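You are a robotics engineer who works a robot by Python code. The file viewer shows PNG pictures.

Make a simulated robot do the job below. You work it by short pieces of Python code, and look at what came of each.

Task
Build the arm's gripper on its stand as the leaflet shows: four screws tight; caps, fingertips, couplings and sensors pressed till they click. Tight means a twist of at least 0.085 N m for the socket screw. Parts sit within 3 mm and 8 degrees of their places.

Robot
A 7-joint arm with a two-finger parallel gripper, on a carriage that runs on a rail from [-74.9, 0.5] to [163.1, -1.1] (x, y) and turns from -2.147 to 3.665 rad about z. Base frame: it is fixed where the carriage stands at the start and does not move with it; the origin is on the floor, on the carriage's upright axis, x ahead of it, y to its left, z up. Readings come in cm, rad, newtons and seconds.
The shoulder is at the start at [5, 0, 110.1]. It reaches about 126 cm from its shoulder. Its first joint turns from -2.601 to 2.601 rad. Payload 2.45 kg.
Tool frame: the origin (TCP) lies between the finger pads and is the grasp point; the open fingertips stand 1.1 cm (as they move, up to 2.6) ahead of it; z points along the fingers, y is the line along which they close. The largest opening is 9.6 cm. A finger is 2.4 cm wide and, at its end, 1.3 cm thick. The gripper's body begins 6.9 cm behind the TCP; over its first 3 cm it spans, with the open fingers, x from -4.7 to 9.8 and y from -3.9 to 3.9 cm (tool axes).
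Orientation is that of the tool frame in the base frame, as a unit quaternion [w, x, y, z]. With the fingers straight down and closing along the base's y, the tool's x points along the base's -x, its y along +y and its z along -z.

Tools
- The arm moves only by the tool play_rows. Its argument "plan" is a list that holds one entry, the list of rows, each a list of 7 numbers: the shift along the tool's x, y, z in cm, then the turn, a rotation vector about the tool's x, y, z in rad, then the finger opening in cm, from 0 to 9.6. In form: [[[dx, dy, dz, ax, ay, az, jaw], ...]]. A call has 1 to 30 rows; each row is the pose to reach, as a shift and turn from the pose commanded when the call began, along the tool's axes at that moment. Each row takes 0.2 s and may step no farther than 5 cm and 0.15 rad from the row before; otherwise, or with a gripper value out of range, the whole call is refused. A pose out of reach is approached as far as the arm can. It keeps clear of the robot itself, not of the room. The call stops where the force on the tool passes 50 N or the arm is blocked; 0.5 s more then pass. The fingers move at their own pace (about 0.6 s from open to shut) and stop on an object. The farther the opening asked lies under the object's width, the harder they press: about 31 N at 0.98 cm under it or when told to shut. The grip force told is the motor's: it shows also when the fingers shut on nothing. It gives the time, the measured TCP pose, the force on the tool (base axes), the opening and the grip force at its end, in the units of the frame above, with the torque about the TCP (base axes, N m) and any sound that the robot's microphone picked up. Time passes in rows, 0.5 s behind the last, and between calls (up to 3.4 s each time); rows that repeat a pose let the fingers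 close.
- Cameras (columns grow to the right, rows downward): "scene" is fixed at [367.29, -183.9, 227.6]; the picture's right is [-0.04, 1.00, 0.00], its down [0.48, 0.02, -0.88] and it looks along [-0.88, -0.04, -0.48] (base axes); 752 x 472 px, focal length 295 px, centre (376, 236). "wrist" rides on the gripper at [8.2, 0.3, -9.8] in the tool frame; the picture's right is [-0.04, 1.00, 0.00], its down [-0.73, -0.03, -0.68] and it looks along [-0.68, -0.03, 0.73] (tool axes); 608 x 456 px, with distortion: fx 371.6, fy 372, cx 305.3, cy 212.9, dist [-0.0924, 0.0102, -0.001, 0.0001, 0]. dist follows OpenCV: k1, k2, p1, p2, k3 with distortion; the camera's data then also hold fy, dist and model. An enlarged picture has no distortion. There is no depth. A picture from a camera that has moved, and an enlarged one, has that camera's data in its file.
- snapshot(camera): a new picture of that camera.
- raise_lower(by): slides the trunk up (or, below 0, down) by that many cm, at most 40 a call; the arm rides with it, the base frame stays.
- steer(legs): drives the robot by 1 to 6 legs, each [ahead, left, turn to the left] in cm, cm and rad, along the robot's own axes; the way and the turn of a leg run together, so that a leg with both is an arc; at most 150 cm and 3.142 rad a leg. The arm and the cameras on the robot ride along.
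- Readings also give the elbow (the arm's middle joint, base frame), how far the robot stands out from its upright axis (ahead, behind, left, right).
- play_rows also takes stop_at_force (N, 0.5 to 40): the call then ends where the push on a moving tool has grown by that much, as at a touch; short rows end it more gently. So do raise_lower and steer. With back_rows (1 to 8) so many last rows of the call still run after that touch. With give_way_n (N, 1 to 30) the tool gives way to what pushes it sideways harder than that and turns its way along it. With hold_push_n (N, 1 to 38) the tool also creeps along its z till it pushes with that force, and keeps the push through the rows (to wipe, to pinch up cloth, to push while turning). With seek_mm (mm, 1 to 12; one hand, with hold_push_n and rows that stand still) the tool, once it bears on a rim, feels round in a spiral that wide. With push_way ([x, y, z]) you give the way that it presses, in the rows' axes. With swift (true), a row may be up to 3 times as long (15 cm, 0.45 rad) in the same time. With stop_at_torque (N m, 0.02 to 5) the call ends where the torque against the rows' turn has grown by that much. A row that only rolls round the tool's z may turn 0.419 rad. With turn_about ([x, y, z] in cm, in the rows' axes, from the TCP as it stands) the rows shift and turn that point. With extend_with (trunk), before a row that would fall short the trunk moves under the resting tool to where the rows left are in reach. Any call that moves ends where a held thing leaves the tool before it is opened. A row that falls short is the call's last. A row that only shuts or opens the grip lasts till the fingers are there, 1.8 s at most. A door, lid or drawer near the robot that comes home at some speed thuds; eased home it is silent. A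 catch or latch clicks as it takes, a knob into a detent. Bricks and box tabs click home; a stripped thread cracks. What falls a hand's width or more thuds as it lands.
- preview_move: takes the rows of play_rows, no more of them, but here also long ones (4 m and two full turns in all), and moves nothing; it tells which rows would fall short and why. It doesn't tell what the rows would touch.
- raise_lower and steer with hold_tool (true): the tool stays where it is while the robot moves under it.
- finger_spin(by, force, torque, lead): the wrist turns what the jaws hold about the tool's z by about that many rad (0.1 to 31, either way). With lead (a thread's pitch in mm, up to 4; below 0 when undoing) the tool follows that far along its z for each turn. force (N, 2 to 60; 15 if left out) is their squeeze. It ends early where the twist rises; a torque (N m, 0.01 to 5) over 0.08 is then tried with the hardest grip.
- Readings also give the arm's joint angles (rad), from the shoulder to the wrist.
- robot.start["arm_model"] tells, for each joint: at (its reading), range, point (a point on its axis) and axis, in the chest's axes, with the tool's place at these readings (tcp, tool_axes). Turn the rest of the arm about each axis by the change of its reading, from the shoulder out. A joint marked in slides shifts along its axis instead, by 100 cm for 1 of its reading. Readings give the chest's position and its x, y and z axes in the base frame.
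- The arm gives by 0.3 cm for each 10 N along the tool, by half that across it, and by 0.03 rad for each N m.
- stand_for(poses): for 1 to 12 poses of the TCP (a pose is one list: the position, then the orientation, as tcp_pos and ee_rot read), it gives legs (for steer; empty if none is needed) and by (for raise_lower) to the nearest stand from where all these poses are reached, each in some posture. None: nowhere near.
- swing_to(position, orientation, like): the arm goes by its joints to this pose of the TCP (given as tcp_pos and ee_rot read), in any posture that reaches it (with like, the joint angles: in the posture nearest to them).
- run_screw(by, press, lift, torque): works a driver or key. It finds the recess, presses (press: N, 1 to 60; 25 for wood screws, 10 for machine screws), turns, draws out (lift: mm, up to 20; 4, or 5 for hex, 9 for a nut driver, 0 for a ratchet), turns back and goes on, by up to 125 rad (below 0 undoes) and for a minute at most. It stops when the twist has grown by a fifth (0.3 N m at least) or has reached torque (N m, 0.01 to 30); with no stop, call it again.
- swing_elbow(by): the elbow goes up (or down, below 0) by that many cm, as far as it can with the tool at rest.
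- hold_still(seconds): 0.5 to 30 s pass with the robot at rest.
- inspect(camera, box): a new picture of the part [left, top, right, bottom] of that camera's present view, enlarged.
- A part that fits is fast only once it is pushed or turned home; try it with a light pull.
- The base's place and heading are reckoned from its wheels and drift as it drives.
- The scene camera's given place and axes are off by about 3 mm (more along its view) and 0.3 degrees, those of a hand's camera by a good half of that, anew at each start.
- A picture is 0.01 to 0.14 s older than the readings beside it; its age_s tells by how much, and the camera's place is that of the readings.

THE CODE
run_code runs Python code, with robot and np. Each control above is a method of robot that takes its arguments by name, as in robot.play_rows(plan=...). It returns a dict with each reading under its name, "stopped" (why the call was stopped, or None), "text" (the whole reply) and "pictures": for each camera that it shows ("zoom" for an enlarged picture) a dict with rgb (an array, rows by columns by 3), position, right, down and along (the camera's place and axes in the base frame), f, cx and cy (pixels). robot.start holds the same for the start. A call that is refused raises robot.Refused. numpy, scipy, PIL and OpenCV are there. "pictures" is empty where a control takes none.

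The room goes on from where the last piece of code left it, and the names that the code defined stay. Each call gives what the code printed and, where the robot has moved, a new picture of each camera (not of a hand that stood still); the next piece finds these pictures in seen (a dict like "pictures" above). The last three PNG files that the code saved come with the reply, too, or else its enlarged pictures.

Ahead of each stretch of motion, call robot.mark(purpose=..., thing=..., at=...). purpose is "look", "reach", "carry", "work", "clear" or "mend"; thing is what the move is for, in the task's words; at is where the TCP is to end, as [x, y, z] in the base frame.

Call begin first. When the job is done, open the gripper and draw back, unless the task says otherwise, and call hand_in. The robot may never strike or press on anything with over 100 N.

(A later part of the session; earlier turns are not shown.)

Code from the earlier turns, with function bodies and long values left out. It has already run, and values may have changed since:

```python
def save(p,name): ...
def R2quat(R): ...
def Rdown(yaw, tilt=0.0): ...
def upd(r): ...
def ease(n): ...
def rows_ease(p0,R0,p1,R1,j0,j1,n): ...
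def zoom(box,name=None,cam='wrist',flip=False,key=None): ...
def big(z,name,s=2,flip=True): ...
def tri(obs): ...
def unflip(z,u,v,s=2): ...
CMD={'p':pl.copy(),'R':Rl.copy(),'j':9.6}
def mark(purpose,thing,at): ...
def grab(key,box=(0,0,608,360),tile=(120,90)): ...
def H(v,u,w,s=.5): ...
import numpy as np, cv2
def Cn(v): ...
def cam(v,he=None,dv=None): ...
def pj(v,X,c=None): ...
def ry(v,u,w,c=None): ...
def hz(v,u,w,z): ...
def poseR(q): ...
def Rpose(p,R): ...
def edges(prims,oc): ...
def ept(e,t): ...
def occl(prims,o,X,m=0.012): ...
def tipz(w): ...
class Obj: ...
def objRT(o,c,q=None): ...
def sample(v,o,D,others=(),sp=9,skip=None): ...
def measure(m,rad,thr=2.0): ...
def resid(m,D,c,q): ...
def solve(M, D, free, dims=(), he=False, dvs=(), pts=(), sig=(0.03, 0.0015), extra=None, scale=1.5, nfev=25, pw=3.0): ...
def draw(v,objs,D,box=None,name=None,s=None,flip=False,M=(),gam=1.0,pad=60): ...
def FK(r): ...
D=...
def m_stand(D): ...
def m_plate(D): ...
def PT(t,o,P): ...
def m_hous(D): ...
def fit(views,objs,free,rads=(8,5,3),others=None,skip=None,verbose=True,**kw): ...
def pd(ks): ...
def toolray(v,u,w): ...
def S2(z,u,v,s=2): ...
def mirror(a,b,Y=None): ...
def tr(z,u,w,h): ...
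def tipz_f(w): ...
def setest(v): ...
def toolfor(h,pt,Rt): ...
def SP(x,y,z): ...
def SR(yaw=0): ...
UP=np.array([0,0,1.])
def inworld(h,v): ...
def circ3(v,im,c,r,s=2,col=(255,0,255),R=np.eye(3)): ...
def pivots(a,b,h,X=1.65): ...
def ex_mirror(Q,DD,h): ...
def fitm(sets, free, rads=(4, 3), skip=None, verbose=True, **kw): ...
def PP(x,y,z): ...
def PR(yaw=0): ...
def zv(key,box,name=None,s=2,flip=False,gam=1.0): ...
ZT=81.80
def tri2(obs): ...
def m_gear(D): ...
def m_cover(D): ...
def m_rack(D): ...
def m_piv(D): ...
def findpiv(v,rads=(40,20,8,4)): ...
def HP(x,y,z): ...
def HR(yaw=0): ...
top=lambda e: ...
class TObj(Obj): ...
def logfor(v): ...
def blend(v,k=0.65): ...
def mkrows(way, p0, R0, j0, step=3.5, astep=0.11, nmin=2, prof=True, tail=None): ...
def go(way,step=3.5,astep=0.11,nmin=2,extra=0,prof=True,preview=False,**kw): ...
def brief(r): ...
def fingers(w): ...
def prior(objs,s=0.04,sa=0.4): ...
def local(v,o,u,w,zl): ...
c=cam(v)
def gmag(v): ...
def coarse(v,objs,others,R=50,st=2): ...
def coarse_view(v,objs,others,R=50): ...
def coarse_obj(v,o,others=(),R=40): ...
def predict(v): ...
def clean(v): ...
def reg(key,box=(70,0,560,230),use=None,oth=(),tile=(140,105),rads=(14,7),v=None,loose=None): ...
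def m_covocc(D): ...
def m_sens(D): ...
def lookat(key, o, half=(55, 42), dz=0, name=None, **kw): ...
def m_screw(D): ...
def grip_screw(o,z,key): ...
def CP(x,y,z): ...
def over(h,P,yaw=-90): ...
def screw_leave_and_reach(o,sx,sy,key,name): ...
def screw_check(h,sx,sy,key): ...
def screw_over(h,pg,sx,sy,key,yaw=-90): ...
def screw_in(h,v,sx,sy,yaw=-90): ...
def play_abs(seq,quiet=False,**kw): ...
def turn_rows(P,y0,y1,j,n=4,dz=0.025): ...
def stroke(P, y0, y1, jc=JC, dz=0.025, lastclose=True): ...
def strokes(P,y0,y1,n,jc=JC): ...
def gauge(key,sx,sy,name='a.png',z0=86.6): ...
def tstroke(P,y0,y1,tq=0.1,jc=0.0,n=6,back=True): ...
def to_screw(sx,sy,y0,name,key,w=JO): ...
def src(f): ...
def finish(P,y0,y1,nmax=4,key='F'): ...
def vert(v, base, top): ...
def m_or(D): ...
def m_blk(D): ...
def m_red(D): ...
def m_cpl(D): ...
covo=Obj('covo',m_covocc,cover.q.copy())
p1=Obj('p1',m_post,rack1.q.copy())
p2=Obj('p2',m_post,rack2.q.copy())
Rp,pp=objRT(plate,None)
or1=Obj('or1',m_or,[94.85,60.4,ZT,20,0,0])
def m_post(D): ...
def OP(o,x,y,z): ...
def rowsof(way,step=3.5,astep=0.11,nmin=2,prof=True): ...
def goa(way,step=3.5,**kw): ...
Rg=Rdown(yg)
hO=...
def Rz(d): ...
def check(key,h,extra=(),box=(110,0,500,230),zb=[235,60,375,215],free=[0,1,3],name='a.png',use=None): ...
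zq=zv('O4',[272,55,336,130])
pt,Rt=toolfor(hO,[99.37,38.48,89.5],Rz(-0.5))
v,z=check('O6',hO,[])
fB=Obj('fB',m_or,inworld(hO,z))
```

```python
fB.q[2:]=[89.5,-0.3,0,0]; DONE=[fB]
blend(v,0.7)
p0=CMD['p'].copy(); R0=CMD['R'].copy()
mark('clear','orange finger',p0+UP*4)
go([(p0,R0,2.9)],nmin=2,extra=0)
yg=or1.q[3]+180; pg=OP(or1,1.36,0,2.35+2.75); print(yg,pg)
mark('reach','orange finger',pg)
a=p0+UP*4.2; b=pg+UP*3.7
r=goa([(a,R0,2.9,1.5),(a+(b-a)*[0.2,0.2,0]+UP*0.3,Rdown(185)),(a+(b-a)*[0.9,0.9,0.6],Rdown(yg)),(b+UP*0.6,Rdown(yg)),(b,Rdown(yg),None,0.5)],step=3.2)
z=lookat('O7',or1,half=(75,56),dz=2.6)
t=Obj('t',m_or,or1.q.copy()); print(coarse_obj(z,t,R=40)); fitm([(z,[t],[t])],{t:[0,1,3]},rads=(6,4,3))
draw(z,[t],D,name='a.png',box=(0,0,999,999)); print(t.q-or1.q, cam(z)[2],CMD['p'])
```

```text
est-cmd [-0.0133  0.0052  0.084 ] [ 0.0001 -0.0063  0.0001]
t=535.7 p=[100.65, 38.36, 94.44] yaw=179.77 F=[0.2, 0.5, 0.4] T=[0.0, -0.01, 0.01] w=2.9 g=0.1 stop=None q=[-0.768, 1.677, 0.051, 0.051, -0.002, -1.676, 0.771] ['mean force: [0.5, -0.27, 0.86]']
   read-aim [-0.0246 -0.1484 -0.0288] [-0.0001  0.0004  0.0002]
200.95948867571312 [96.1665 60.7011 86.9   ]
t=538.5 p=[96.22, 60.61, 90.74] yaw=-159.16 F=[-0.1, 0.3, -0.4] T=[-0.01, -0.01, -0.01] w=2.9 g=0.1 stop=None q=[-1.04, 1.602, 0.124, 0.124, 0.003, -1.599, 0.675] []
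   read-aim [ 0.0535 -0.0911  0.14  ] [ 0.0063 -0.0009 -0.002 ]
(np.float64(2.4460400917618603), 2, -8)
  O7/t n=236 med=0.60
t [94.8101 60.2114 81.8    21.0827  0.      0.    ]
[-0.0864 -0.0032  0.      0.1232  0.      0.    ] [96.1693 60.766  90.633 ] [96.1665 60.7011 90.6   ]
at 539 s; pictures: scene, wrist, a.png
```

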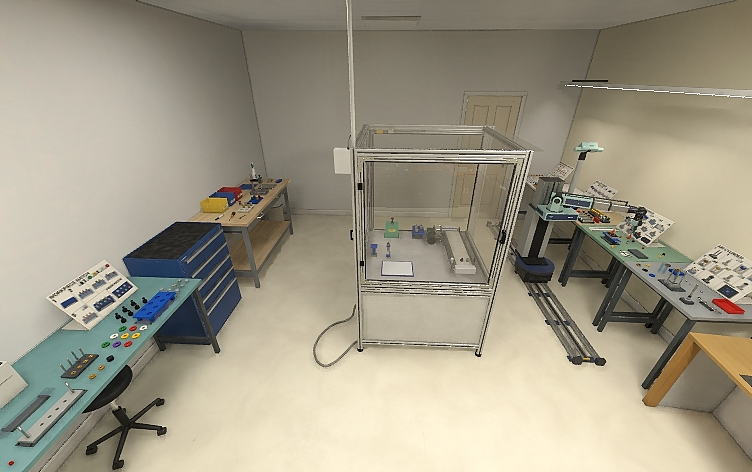

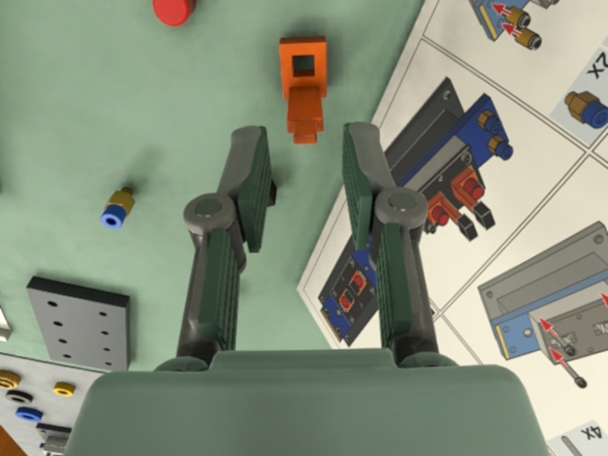

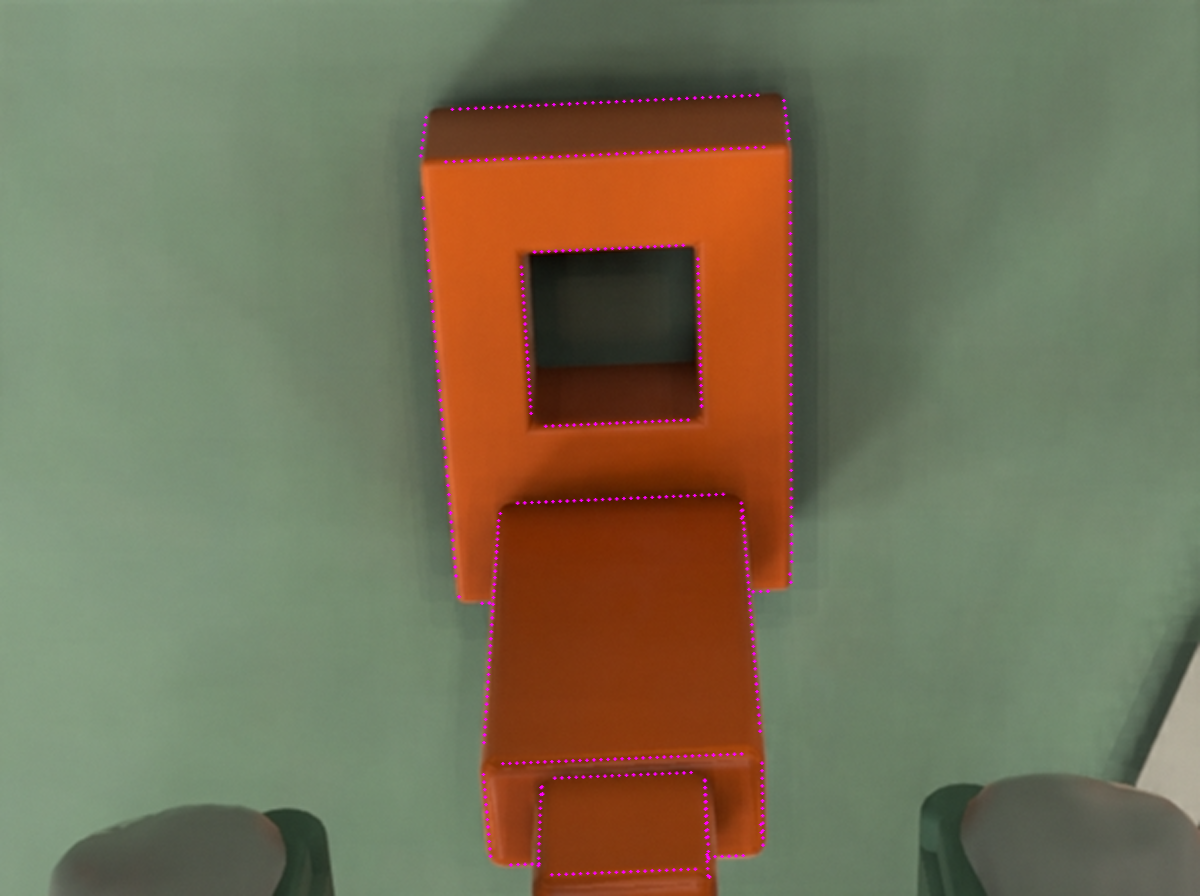

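```python
zl=zv('O7',[280,260,400,350],'a.png')
zc2=zv('O7',[85,178,153,232]); cp2=Obj('cp2',m_cpl,[106.6,52.1,ZT,0,0,0])
best=None
for yw in range(0,60,6):
    c_=Obj('c',m_cpl,[106.6,52.1,ZT,yw,0,0]); s_=coarse_obj(zc2,c_,R=70)
    if best is None or s_[0]>best[0]: best=(s_[0],c_.q.copy())
cp2.q[:]=best[1]; fitm([(zc2,[cp2],[cp2])],{cp2:[0,1,3]},rads=(8,5,3)); draw(zc2,[cp2],D,name='b.png',box=(0,0,999,999))
zf=zv('O7',[400,60,560,260]); save(cv2.resize(zf['rgb'],None,fx=2,fy=2,interpolation=cv2.INTER_CUBIC),'c.png')
```

```text
O7/cp2 n=242 med=0.49
cp2 [106.614   51.8314  81.8     33.0356   0.       0.    ]
at 539 s; pictures: a.png, b.png, c.png
```

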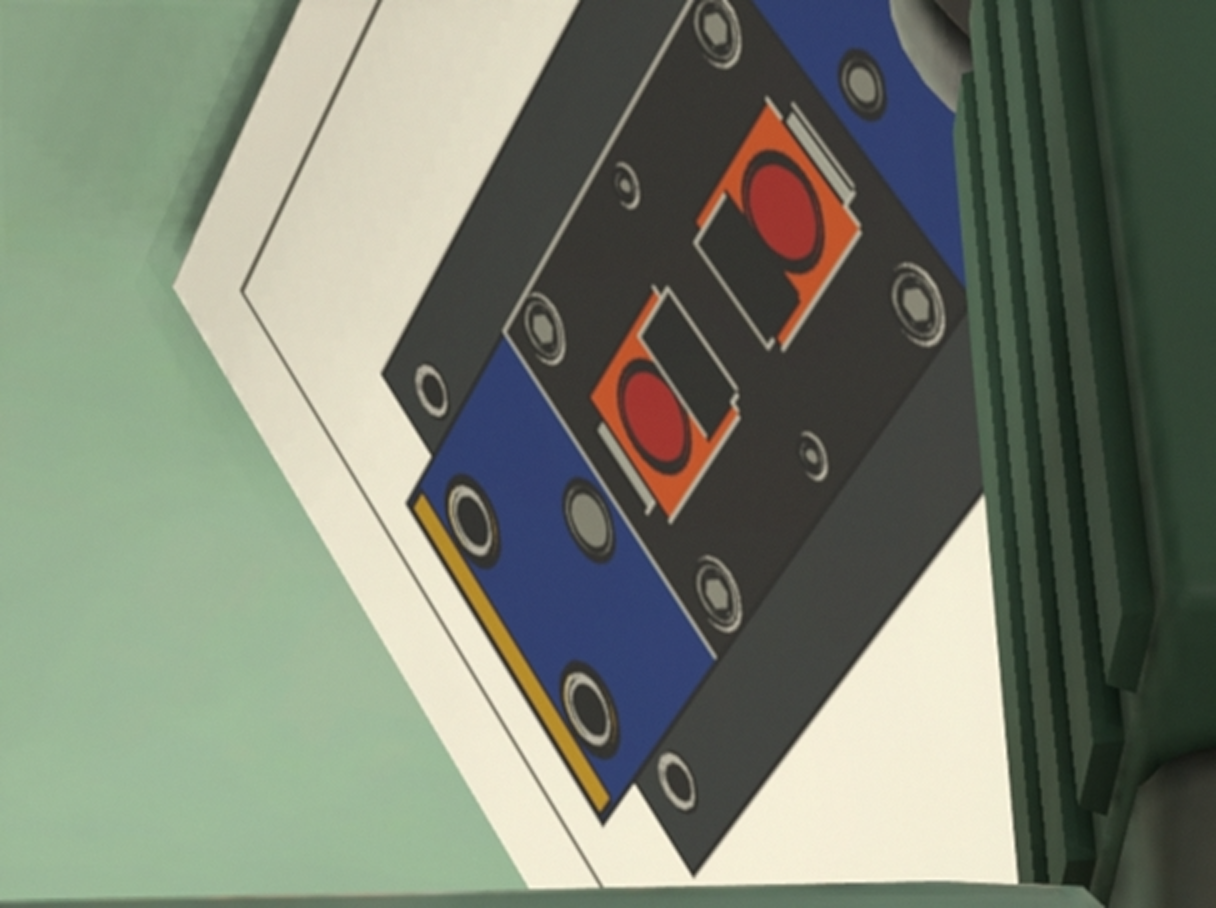

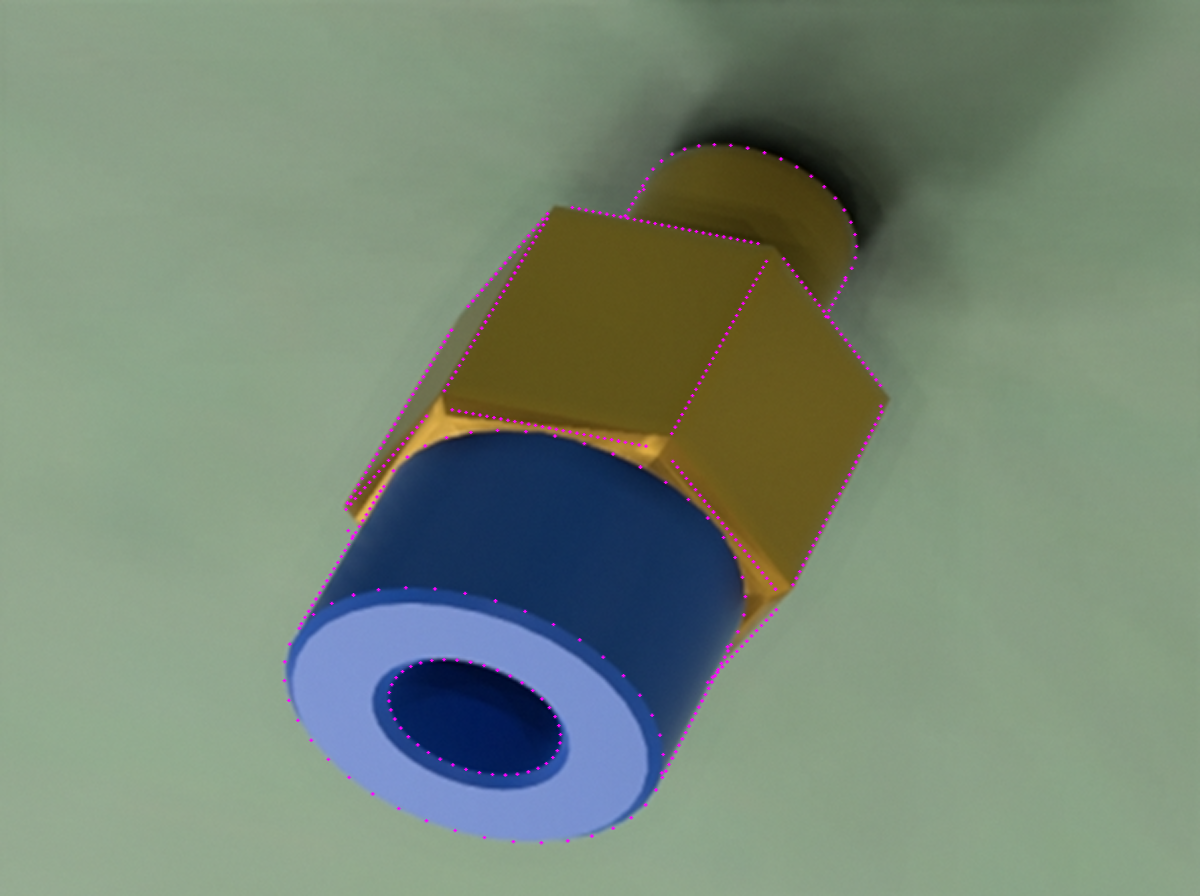

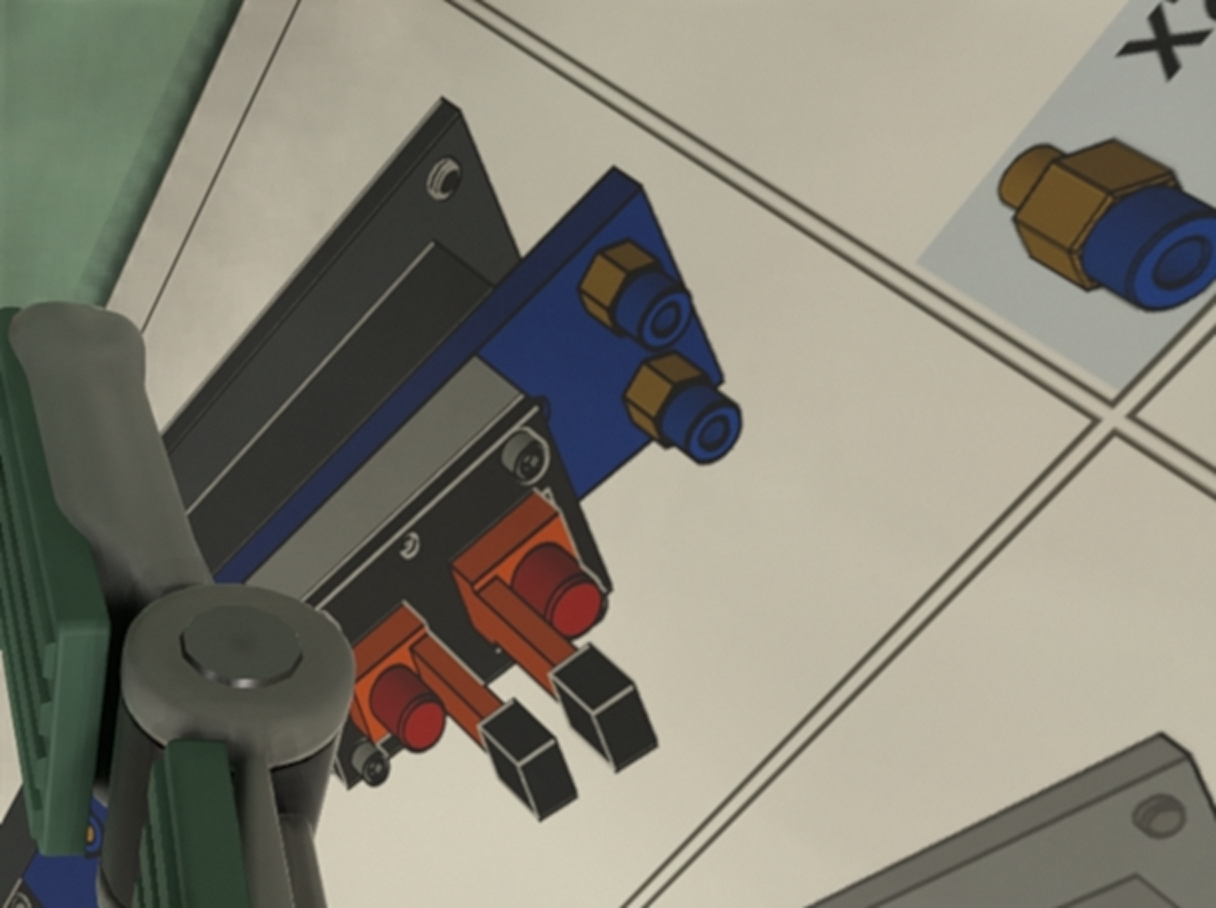

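```python
C0=hz(*S2(zl,174,288),82.1); C1=hz(*S2(zl,299,0),82.1); e=(C1-C0)/np.linalg.norm(C1-C0)
o_,d_=ry(*S2(zl,527,888)); X=o_+d_*((C0-o_)@e)/(d_@e); print(C0,C1,X,'slope',np.degrees(np.arctan2(X[2]-C0[2],np.linalg.norm((X-C0)[:2]))))
slope=(X[2]-C0[2])/np.linalg.norm((X-C0)[:2])
assert slope<1.6
or1.q[:]=t.q
c=cam(z); CMD['p']=CMD['p']+0.85*(c[2]-CMD['p'])
yg=or1.q[3]+180; pg=OP(or1,1.36,0,2.35+2.75); Rg=Rdown(yg)
r=go([(pg+UP*2.6,Rg,2.9,0.5),(pg,Rg,2.9,0.7)],prof=False,stop_at_force=4)
if r['stopped'] is None:
    r=go([(pg,Rg,0.75)],nmin=2,extra=1)
    z=zv('O8',[235,60,375,215]); predict(z)
    hO=Obj('hO',m_or,[1.36,-0.015,5.1,180,180,0],hand=True)
    print(inworld(hO,z),or1.q)
    print(coarse_obj(z,hO,R=30)); fitm([(z,[hO],[hO])],{hO:[0,1,3]},rads=(6,4,3)); draw(z,[hO],D,name='b.png',box=(0,0,999,999))
```

```text
[112.9953  65.6624  82.1   ] [109.0736  65.435   82.1   ] [112.83    68.5135  87.1019] slope 60.2758861884465
Traceback (most recent call last):
  File "code138", line 4, in <module>
    assert slope<1.6
           ^^^^^^^^^
AssertionError
at 539 s; pictures: none, as the robot has not moved
```

```python
or1.q[:]=t.q
c=cam(z); CMD['p']=CMD['p']+0.85*(c[2]-CMD['p'])
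yg=or1.q[3]+180; pg=OP(or1,1.36,0,2.35+2.75); Rg=Rdown(yg)
r=go([(pg+UP*2.6,Rg,2.9,0.5),(pg,Rg,2.9,0.7)],prof=False,stop_at_force=4)
if r['stopped'] is None:
    r=go([(pg,Rg,0.75)],nmin=2,extra=1)
    z=zv('O8',[235,60,375,215]); predict(z)
    hO=Obj('hO',m_or,[1.36,-0.015,5.1,180,180,0],hand=True)
    print(inworld(hO,z),or1.q)
    print(coarse_obj(z,hO,R=30)); fitm([(z,[hO],[hO])],{hO:[0,1,3]},rads=(6,4,3)); draw(z,[hO],D,name='b.png',box=(0,0,999,999))
```

```text
t=540.5 p=[96.16, 60.47, 86.96] yaw=-159.27 F=[0.3, 0.2, 0.4] T=[-0.03, -0.01, 0.03] w=2.9 g=0.0 stop=None q=[-1.04, 1.55, 0.122, 0.122, 0.003, -1.546, 0.674] []
   read-aim [ 0.0809 -0.2306  0.06  ] [ 0.0063 -0.0009 -0.0061]
t=541.7 p=[96.16, 60.47, 86.96] yaw=-159.27 F=[-0.2, 0.0, 0.1] T=[-0.01, -0.02, 0.0] w=1.61 g=20.8 stop=None q=[-1.04, 1.55, 0.122, 0.122, 0.003, -1.546, 0.674] ['mean force: [-0.15, 0.01, 0.18]']
   read-aim [ 0.0809 -0.2306  0.06  ] [ 0.0063 -0.0009 -0.0061]
[94.871  60.1621 81.7896 20.7847  0.2232 -0.1505] [94.8101 60.2114 81.8    21.0827  0.      0.    ]
(np.float64(2.4089539241149036), 0, -2)
  O8/hO n=198 med=0.49
hO [  1.3945  -0.0158   5.1    180.2589 180.       0.    ]
at 542 s; pictures: scene, wrist, b.png
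```

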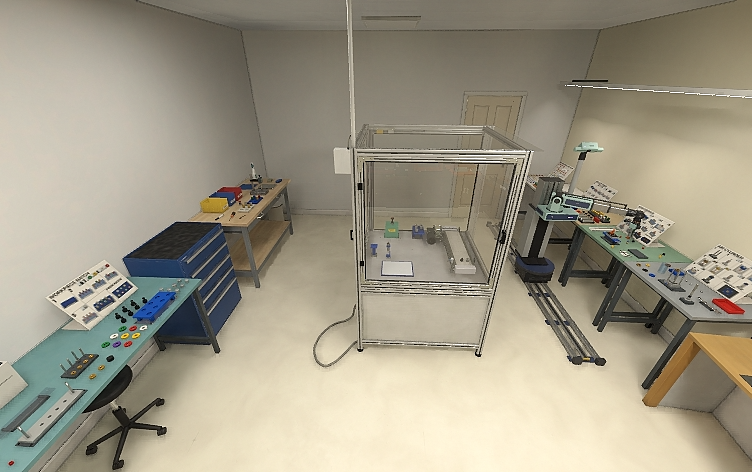

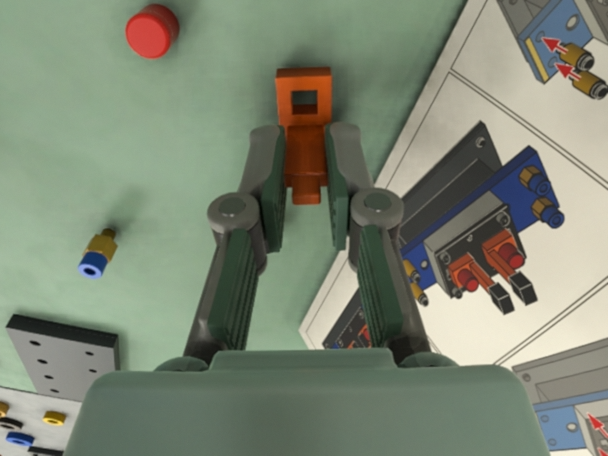

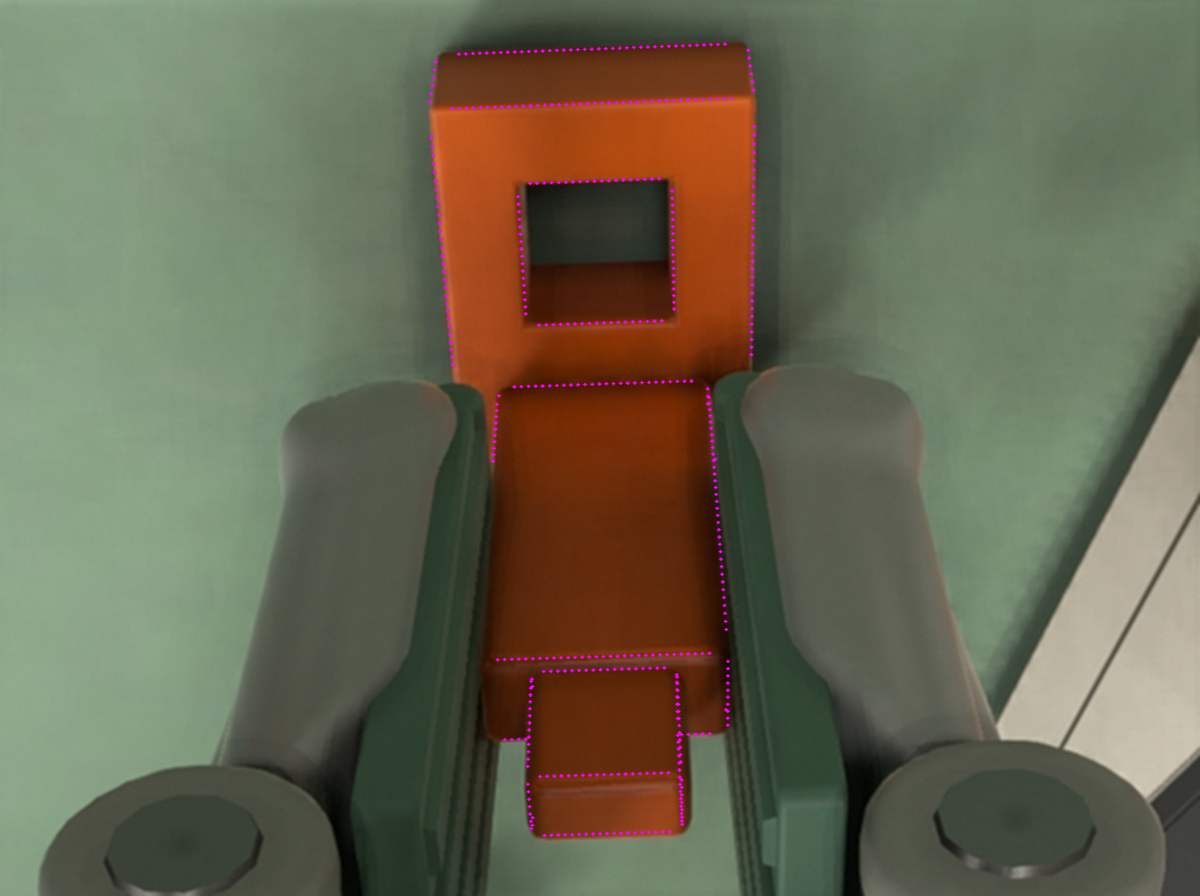

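```python
hO.q[2]=5.12
pt,Rt=toolfor(hO,[104.35,38.33,89.5],Rz(179.6)); print(pt,np.degrees(np.arctan2(Rt[1,0],Rt[0,0])))
mark('carry','orange finger',pt)
a=pg+UP*1.5+[0,-0.1,0]
way=[(a,Rdown(203),None,1.0),(np.array([97.0,57.5,92.5]),Rdown(235)),(np.array([101.5,48,pt[2]+3.2]),Rdown(305)),(np.array([103.5,41.5,pt[2]+3.5]),Rdown(350)),(pt+UP*3.3+[0.15,0.2,0],Rt),(pt+UP*2.4,Rt,None,0.45)]
r=goa(way,step=3.0)
v,z=check('O9',hO,[p1,fB]); print(p1.q)
zq=zv('O9',[272,25,336,115]); t=Obj('t',m_post,p1.q.copy()); t.q[0]=104.35; print(coarse_obj(zq,t,[hO,covo],R=40)); fitm([(zq,[t],[t,hO,covo])],{t:[0,1]},rads=(5,3)); draw(zq,[hO,t],D,name='b.png',box=(0,0,999,999),gam=.8)
```

```text
[102.9555  38.3177  94.62  ] -0.14108027975886825
t=547.5 p=[102.98, 38.11, 97.0] yaw=-0.23 F=[-0.3, -0.3, 0.3] T=[-0.01, 0.01, 0.01] w=1.61 g=21.2 stop=None q=[-0.733, 1.717, 0.061, 0.061, 0.009, -1.719, -2.407] []
   read-aim [ 0.0245 -0.2077 -0.02  ] [ 0.004   0.006  -0.0015]
O9 6 tiles (926, 1590, 3) 11.1 s
  coarse (np.float64(2.0902087198645884), -10, 6)
  O9/plate n=42 med=0.12; O9/hous n=191 med=0.98; O9/stand n=58 med=0.27; O9/cover n=187 med=0.60
  dv [ 0.033   0.0209 -0.0605 -0.0002  0.002   0.0018] tcp [102.9935  38.1277  96.8901] vis-read [ 0.0135  0.0177 -0.1099]
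  O9/hO n=193 med=0.68
hO [  1.4008  -0.0134   5.12   180.4824 180.       0.    ]
part in world [104.3415  38.1705  91.7561 179.3893  -0.3571  -0.5942]
[104.2349  38.3201  87.612   -0.2909   0.       0.    ]
(np.float64(1.7581846434370183), 2, 32)
  O9/t n=54 med=0.73
t [104.0514  38.298   87.612   -0.2909   0.       0.    ]
at 548 s; pictures: scene, wrist, a.png, b.png
```

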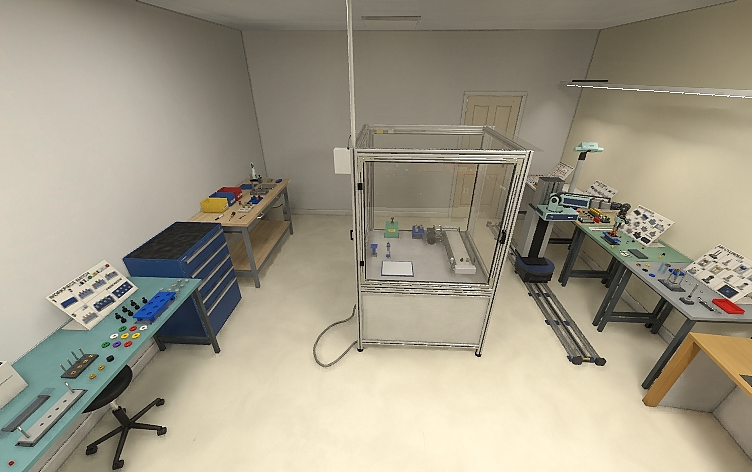

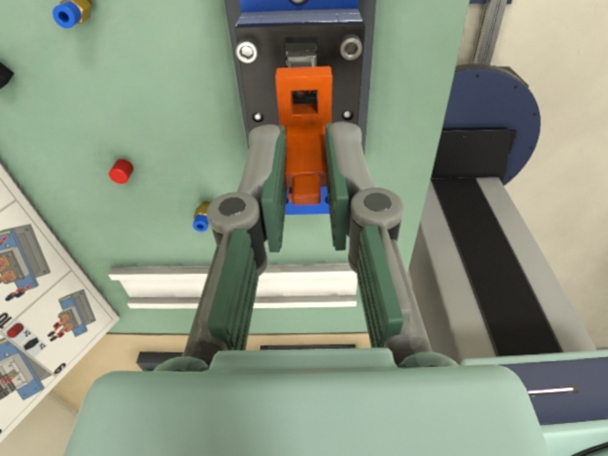

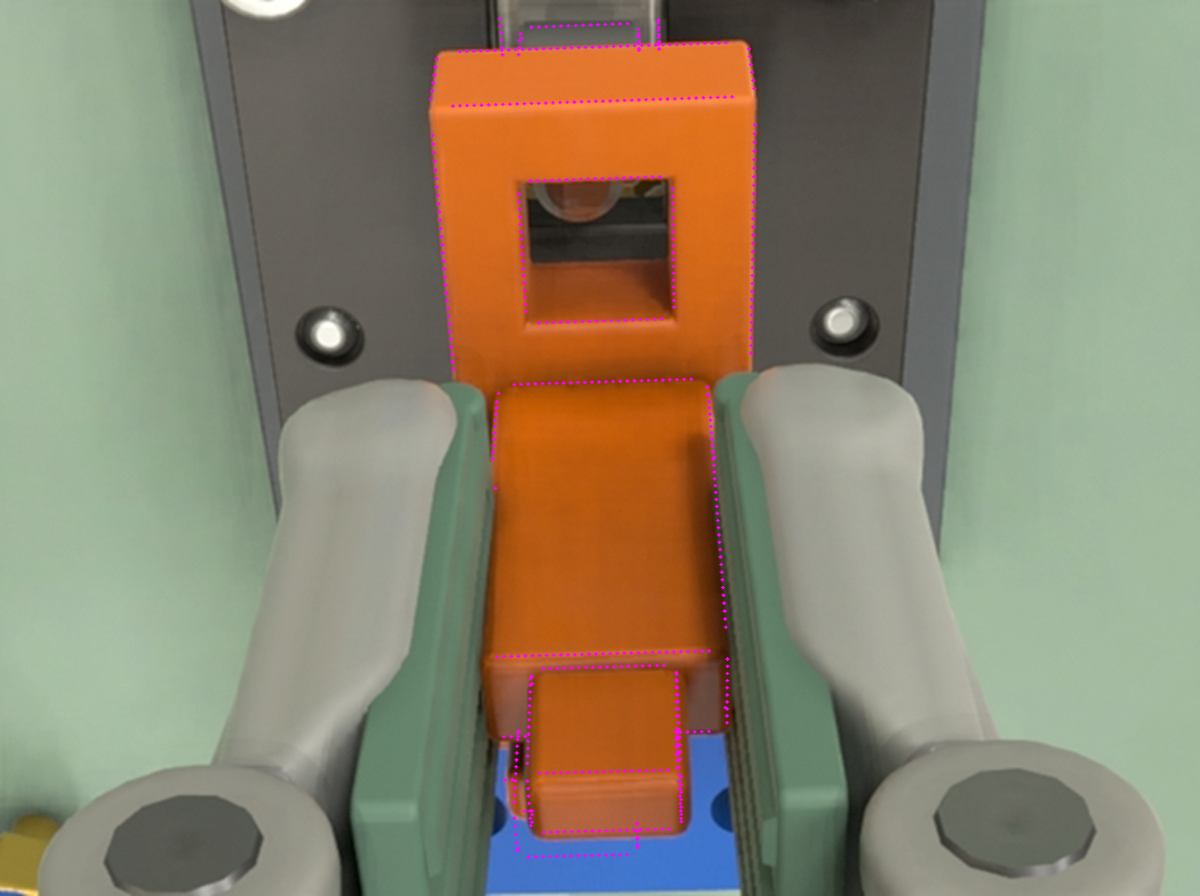

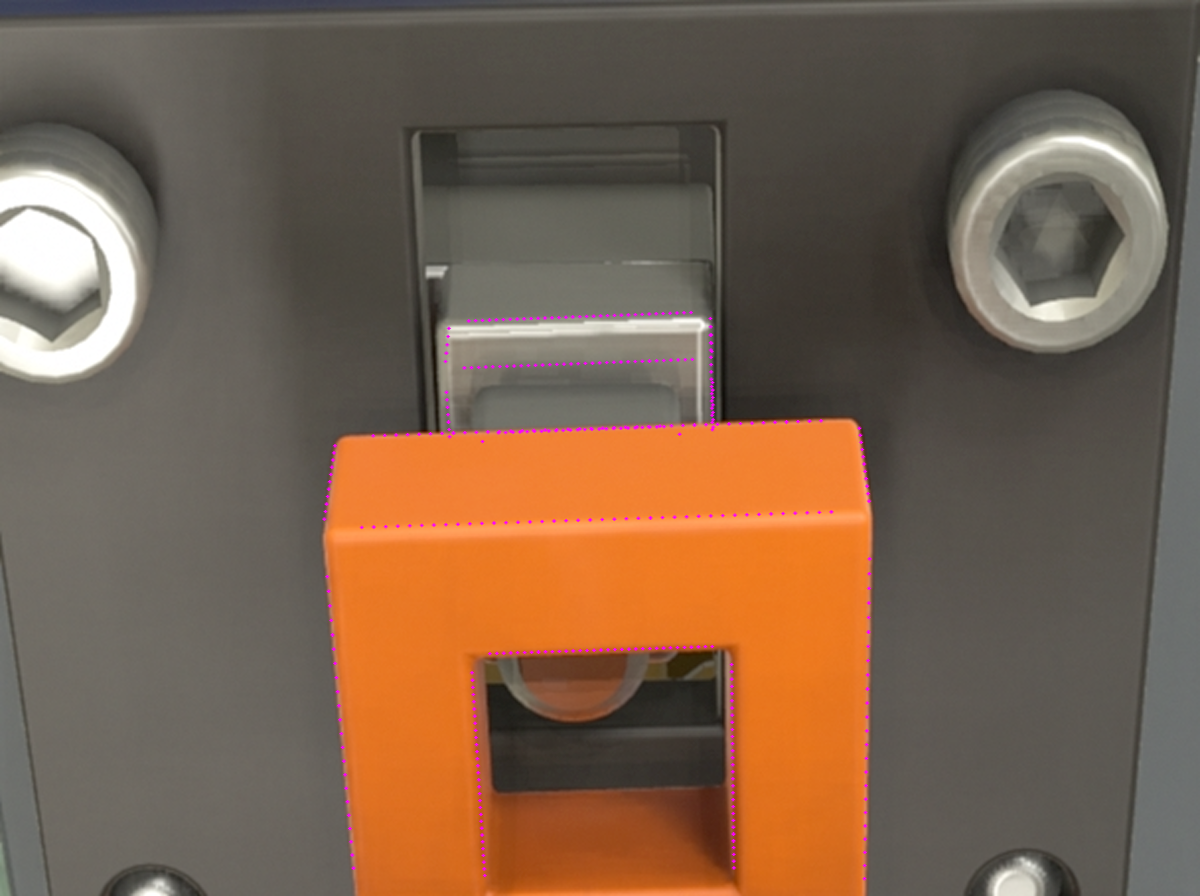

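```python
t=Obj('t',m_post,p1.q.copy()); fitm([(zq,[t],[t,hO,covo])],{t:[0,1]},rads=(5,3)); draw(zq,[hO,t],D,name='c.png',box=(100,80,500,400),gam=.8)
assert np.linalg.norm(t.q[:2]-p1.q[:2])<0.1
p1.q[:2]=t.q[:2]
blend(v,0.9)
pt,Rt=toolfor(hO,[p1.q[0],p1.q[1],89.5],Rz(179.5))
r=go([(pt+UP*2.12,Rt,None,0.08),(pt+UP*1.15,Rt,None,0.25)],prof=False,stop_at_force=4)
v,z=check('O10',hO,[p1]); print(p1.q)
zq=zv('O10',[272,50,336,125]); draw(zq,[hO,p1],D,name='b.png',box=(0,0,999,999),gam=.8)
```

```text
O9/t n=52 med=0.58
t [104.245   38.3356  87.612   -0.2909   0.       0.    ]
est-cmd [ 0.038  -0.1899 -0.1299] [0.0063 0.0103 0.0002]
t=549.6 p=[102.87, 38.24, 95.97] yaw=-0.23 F=[0.1, -0.2, 0.5] T=[-0.01, 0.02, 0.0] w=1.61 g=21.0 stop=None q=[-0.742, 1.7, 0.059, 0.059, -0.005, -1.698, -2.398] []
   read-aim [ 0.0258 -0.0826  0.2   ] [-0.002  -0.004  -0.0037]
O10 6 tiles (926, 1590, 3) 10.3 s
  coarse (np.float64(2.1470653069218577), 0, 0)
  O10/plate n=49 med=0.30; O10/hous n=200 med=0.86; O10/stand n=63 med=0.35; O10/cover n=161 med=0.53
  dv [-0.0384  0.0965 -0.127   0.0008  0.0029  0.001 ] tcp [102.8472  38.3413  95.8115] vis-read [-0.0228  0.1013 -0.1585]
  O10/hO n=191 med=0.74
hO [  1.4012  -0.0148   5.12   180.5332 180.       0.    ]
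part in world [104.2467  38.3423  90.691  179.3594   0.1254  -0.0178]
[104.245   38.3356  87.612   -0.2909   0.       0.    ]
at 550 s; pictures: scene, wrist, c.png, a.png, b.png
```

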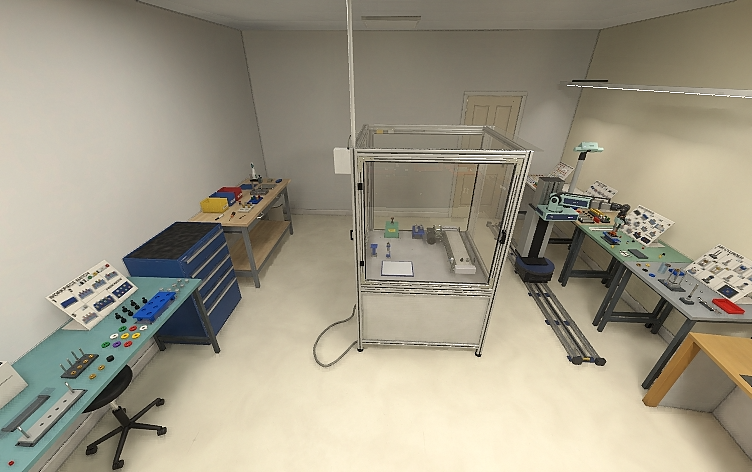

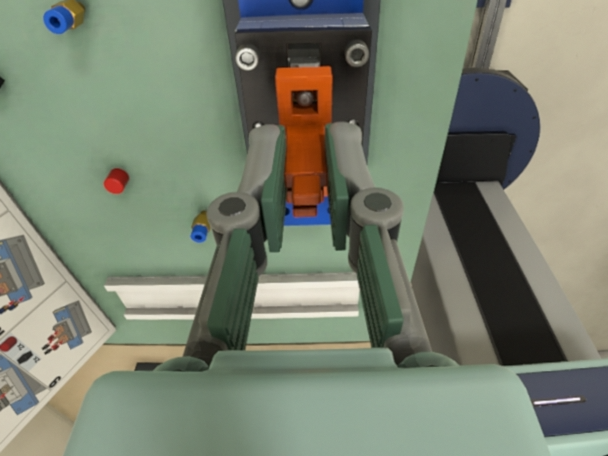

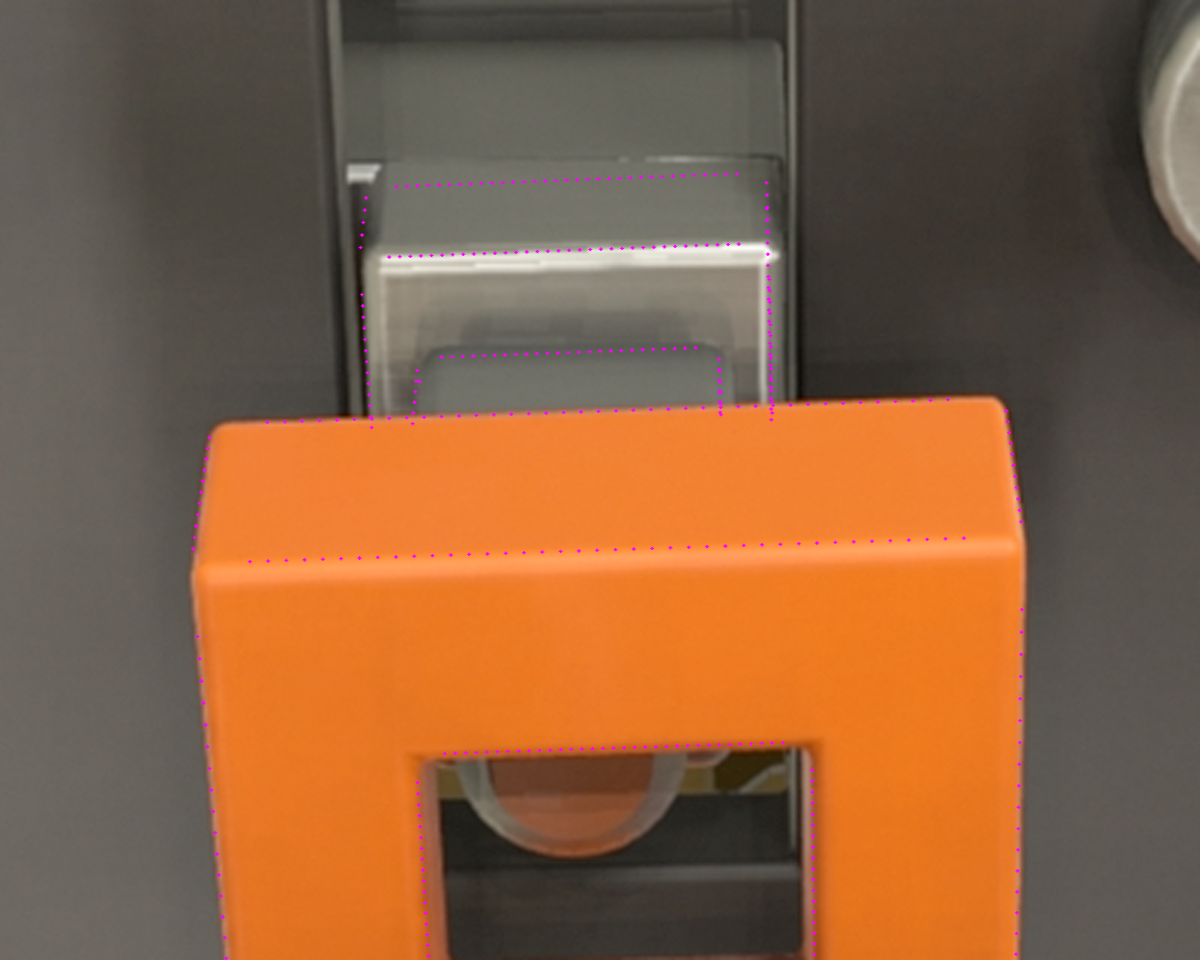

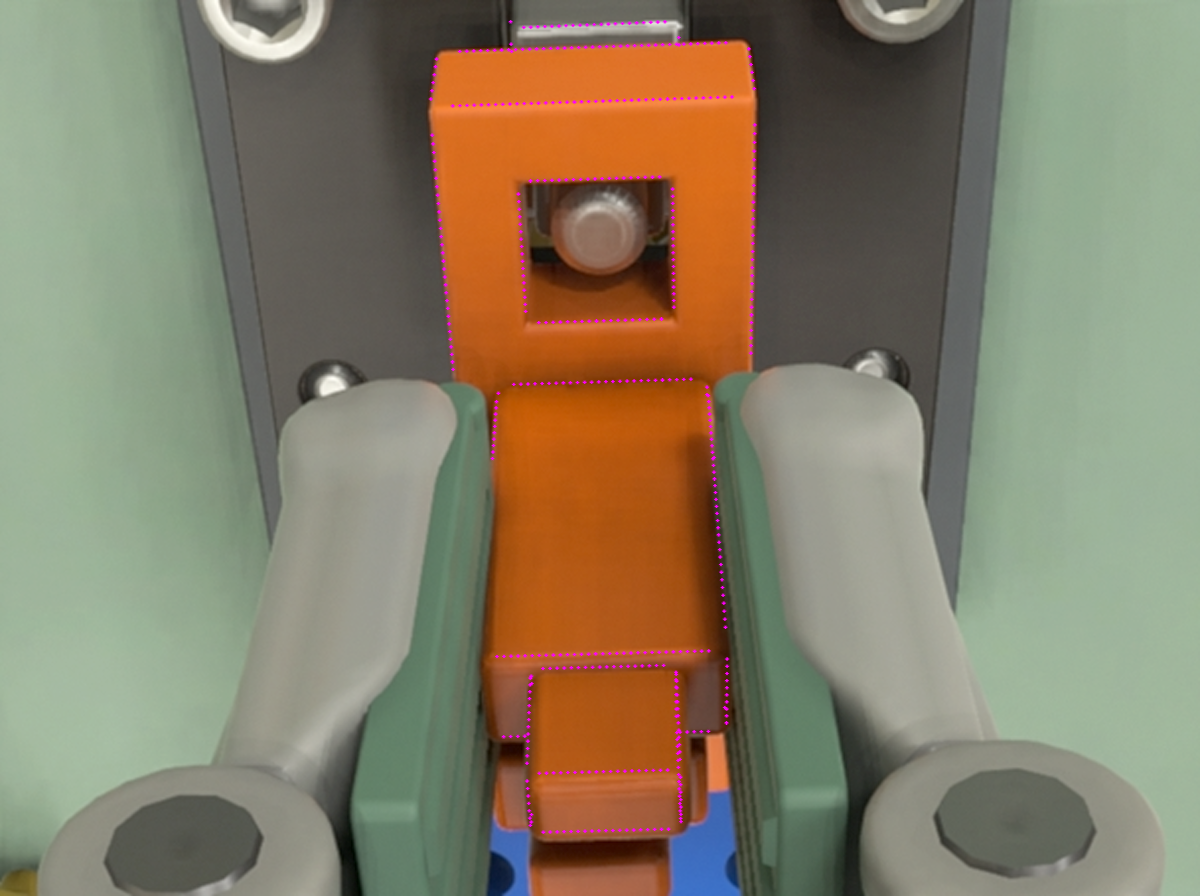

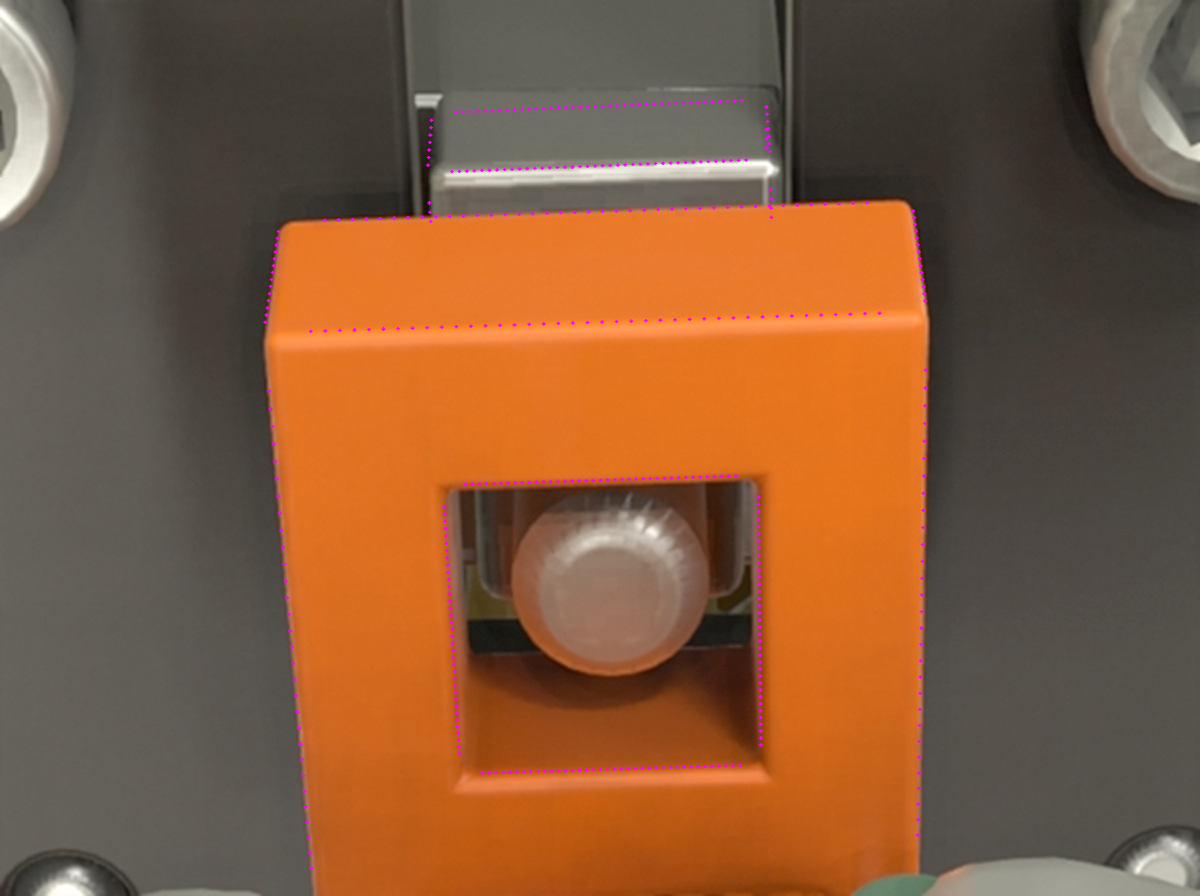

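```python
blend(v,0.8)
pt,Rt=toolfor(hO,[p1.q[0],p1.q[1]-0.01,89.5],Rz(179.5))
r=go([(pt+UP*0.6,Rt,None,0.15),(pt+UP*0.12,Rt,None,0.25)],prof=False,stop_at_force=5)
if r['stopped'] is None:
    pt,Rt=toolfor(hO,[104.42,38.35,89.5],Rz(179.5)); mark('work','orange finger',pt)
    r=go([(pt+UP*0.07,Rt,None,0.1),(pt-UP*0.15,Rt,None,0.08)],prof=False,stop_at_force=4)
v,z=check('O11',hO,[fB])
fA=Obj('fA',m_or,inworld(hO,z)); print(Rp.T@(fA.q[:3]-pp))
```

```text
est-cmd [0.003  0.0186 0.0415] [-0.0022  0.0003 -0.0016]
t=551.2 p=[102.93, 38.2, 94.86] yaw=-0.23 F=[1.8, 1.0, 0.8] T=[0.07, 0.0, -0.02] w=1.61 g=20.7 stop=None q=[-0.74, 1.681, 0.059, 0.059, -0.003, -1.681, -2.4] []
   read-aim [ 0.0862 -0.11    0.12  ] [ 0.     -0.004  -0.0046]
t=553.0 p=[103.06, 38.15, 94.53] yaw=-0.23 F=[0.2, 0.5, 0.2] T=[0.01, 0.01, 0.01] w=1.61 g=20.8 stop=stopped in row 5: the force on the tool changed by as much as was asked; the commanded pose now lies on the row's line, as far along as the tool got q=[-0.738, 1.679, 0.059, 0.059, -0.005, -1.679, -2.402] []
   read-aim [ 0.0412 -0.1844  0.06  ] [-0.002  -0.004  -0.0046]
O11 6 tiles (926, 1590, 3) 8.5 s
  coarse (np.float64(2.225722684641181), 2, -4)
  O11/plate n=37 med=0.39; O11/hous n=223 med=0.67; O11/stand n=64 med=0.34; O11/cover n=153 med=0.45
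  dv [-0.0402  0.1218 -0.0224  0.0006  0.0018  0.0016] tcp [103.0116  38.301   94.618 ] vis-read [-0.0484  0.151   0.088 ]
  O11/hO n=188 med=0.70
hO [  1.4038  -0.0129   5.12   180.3888 180.       0.    ]
part in world [104.4119  38.3004  89.497  179.4663   0.1119  -0.0382]
[ 2.5318 -0.1095  2.6945]
at 553 s; pictures: scene, wrist, a.png
```

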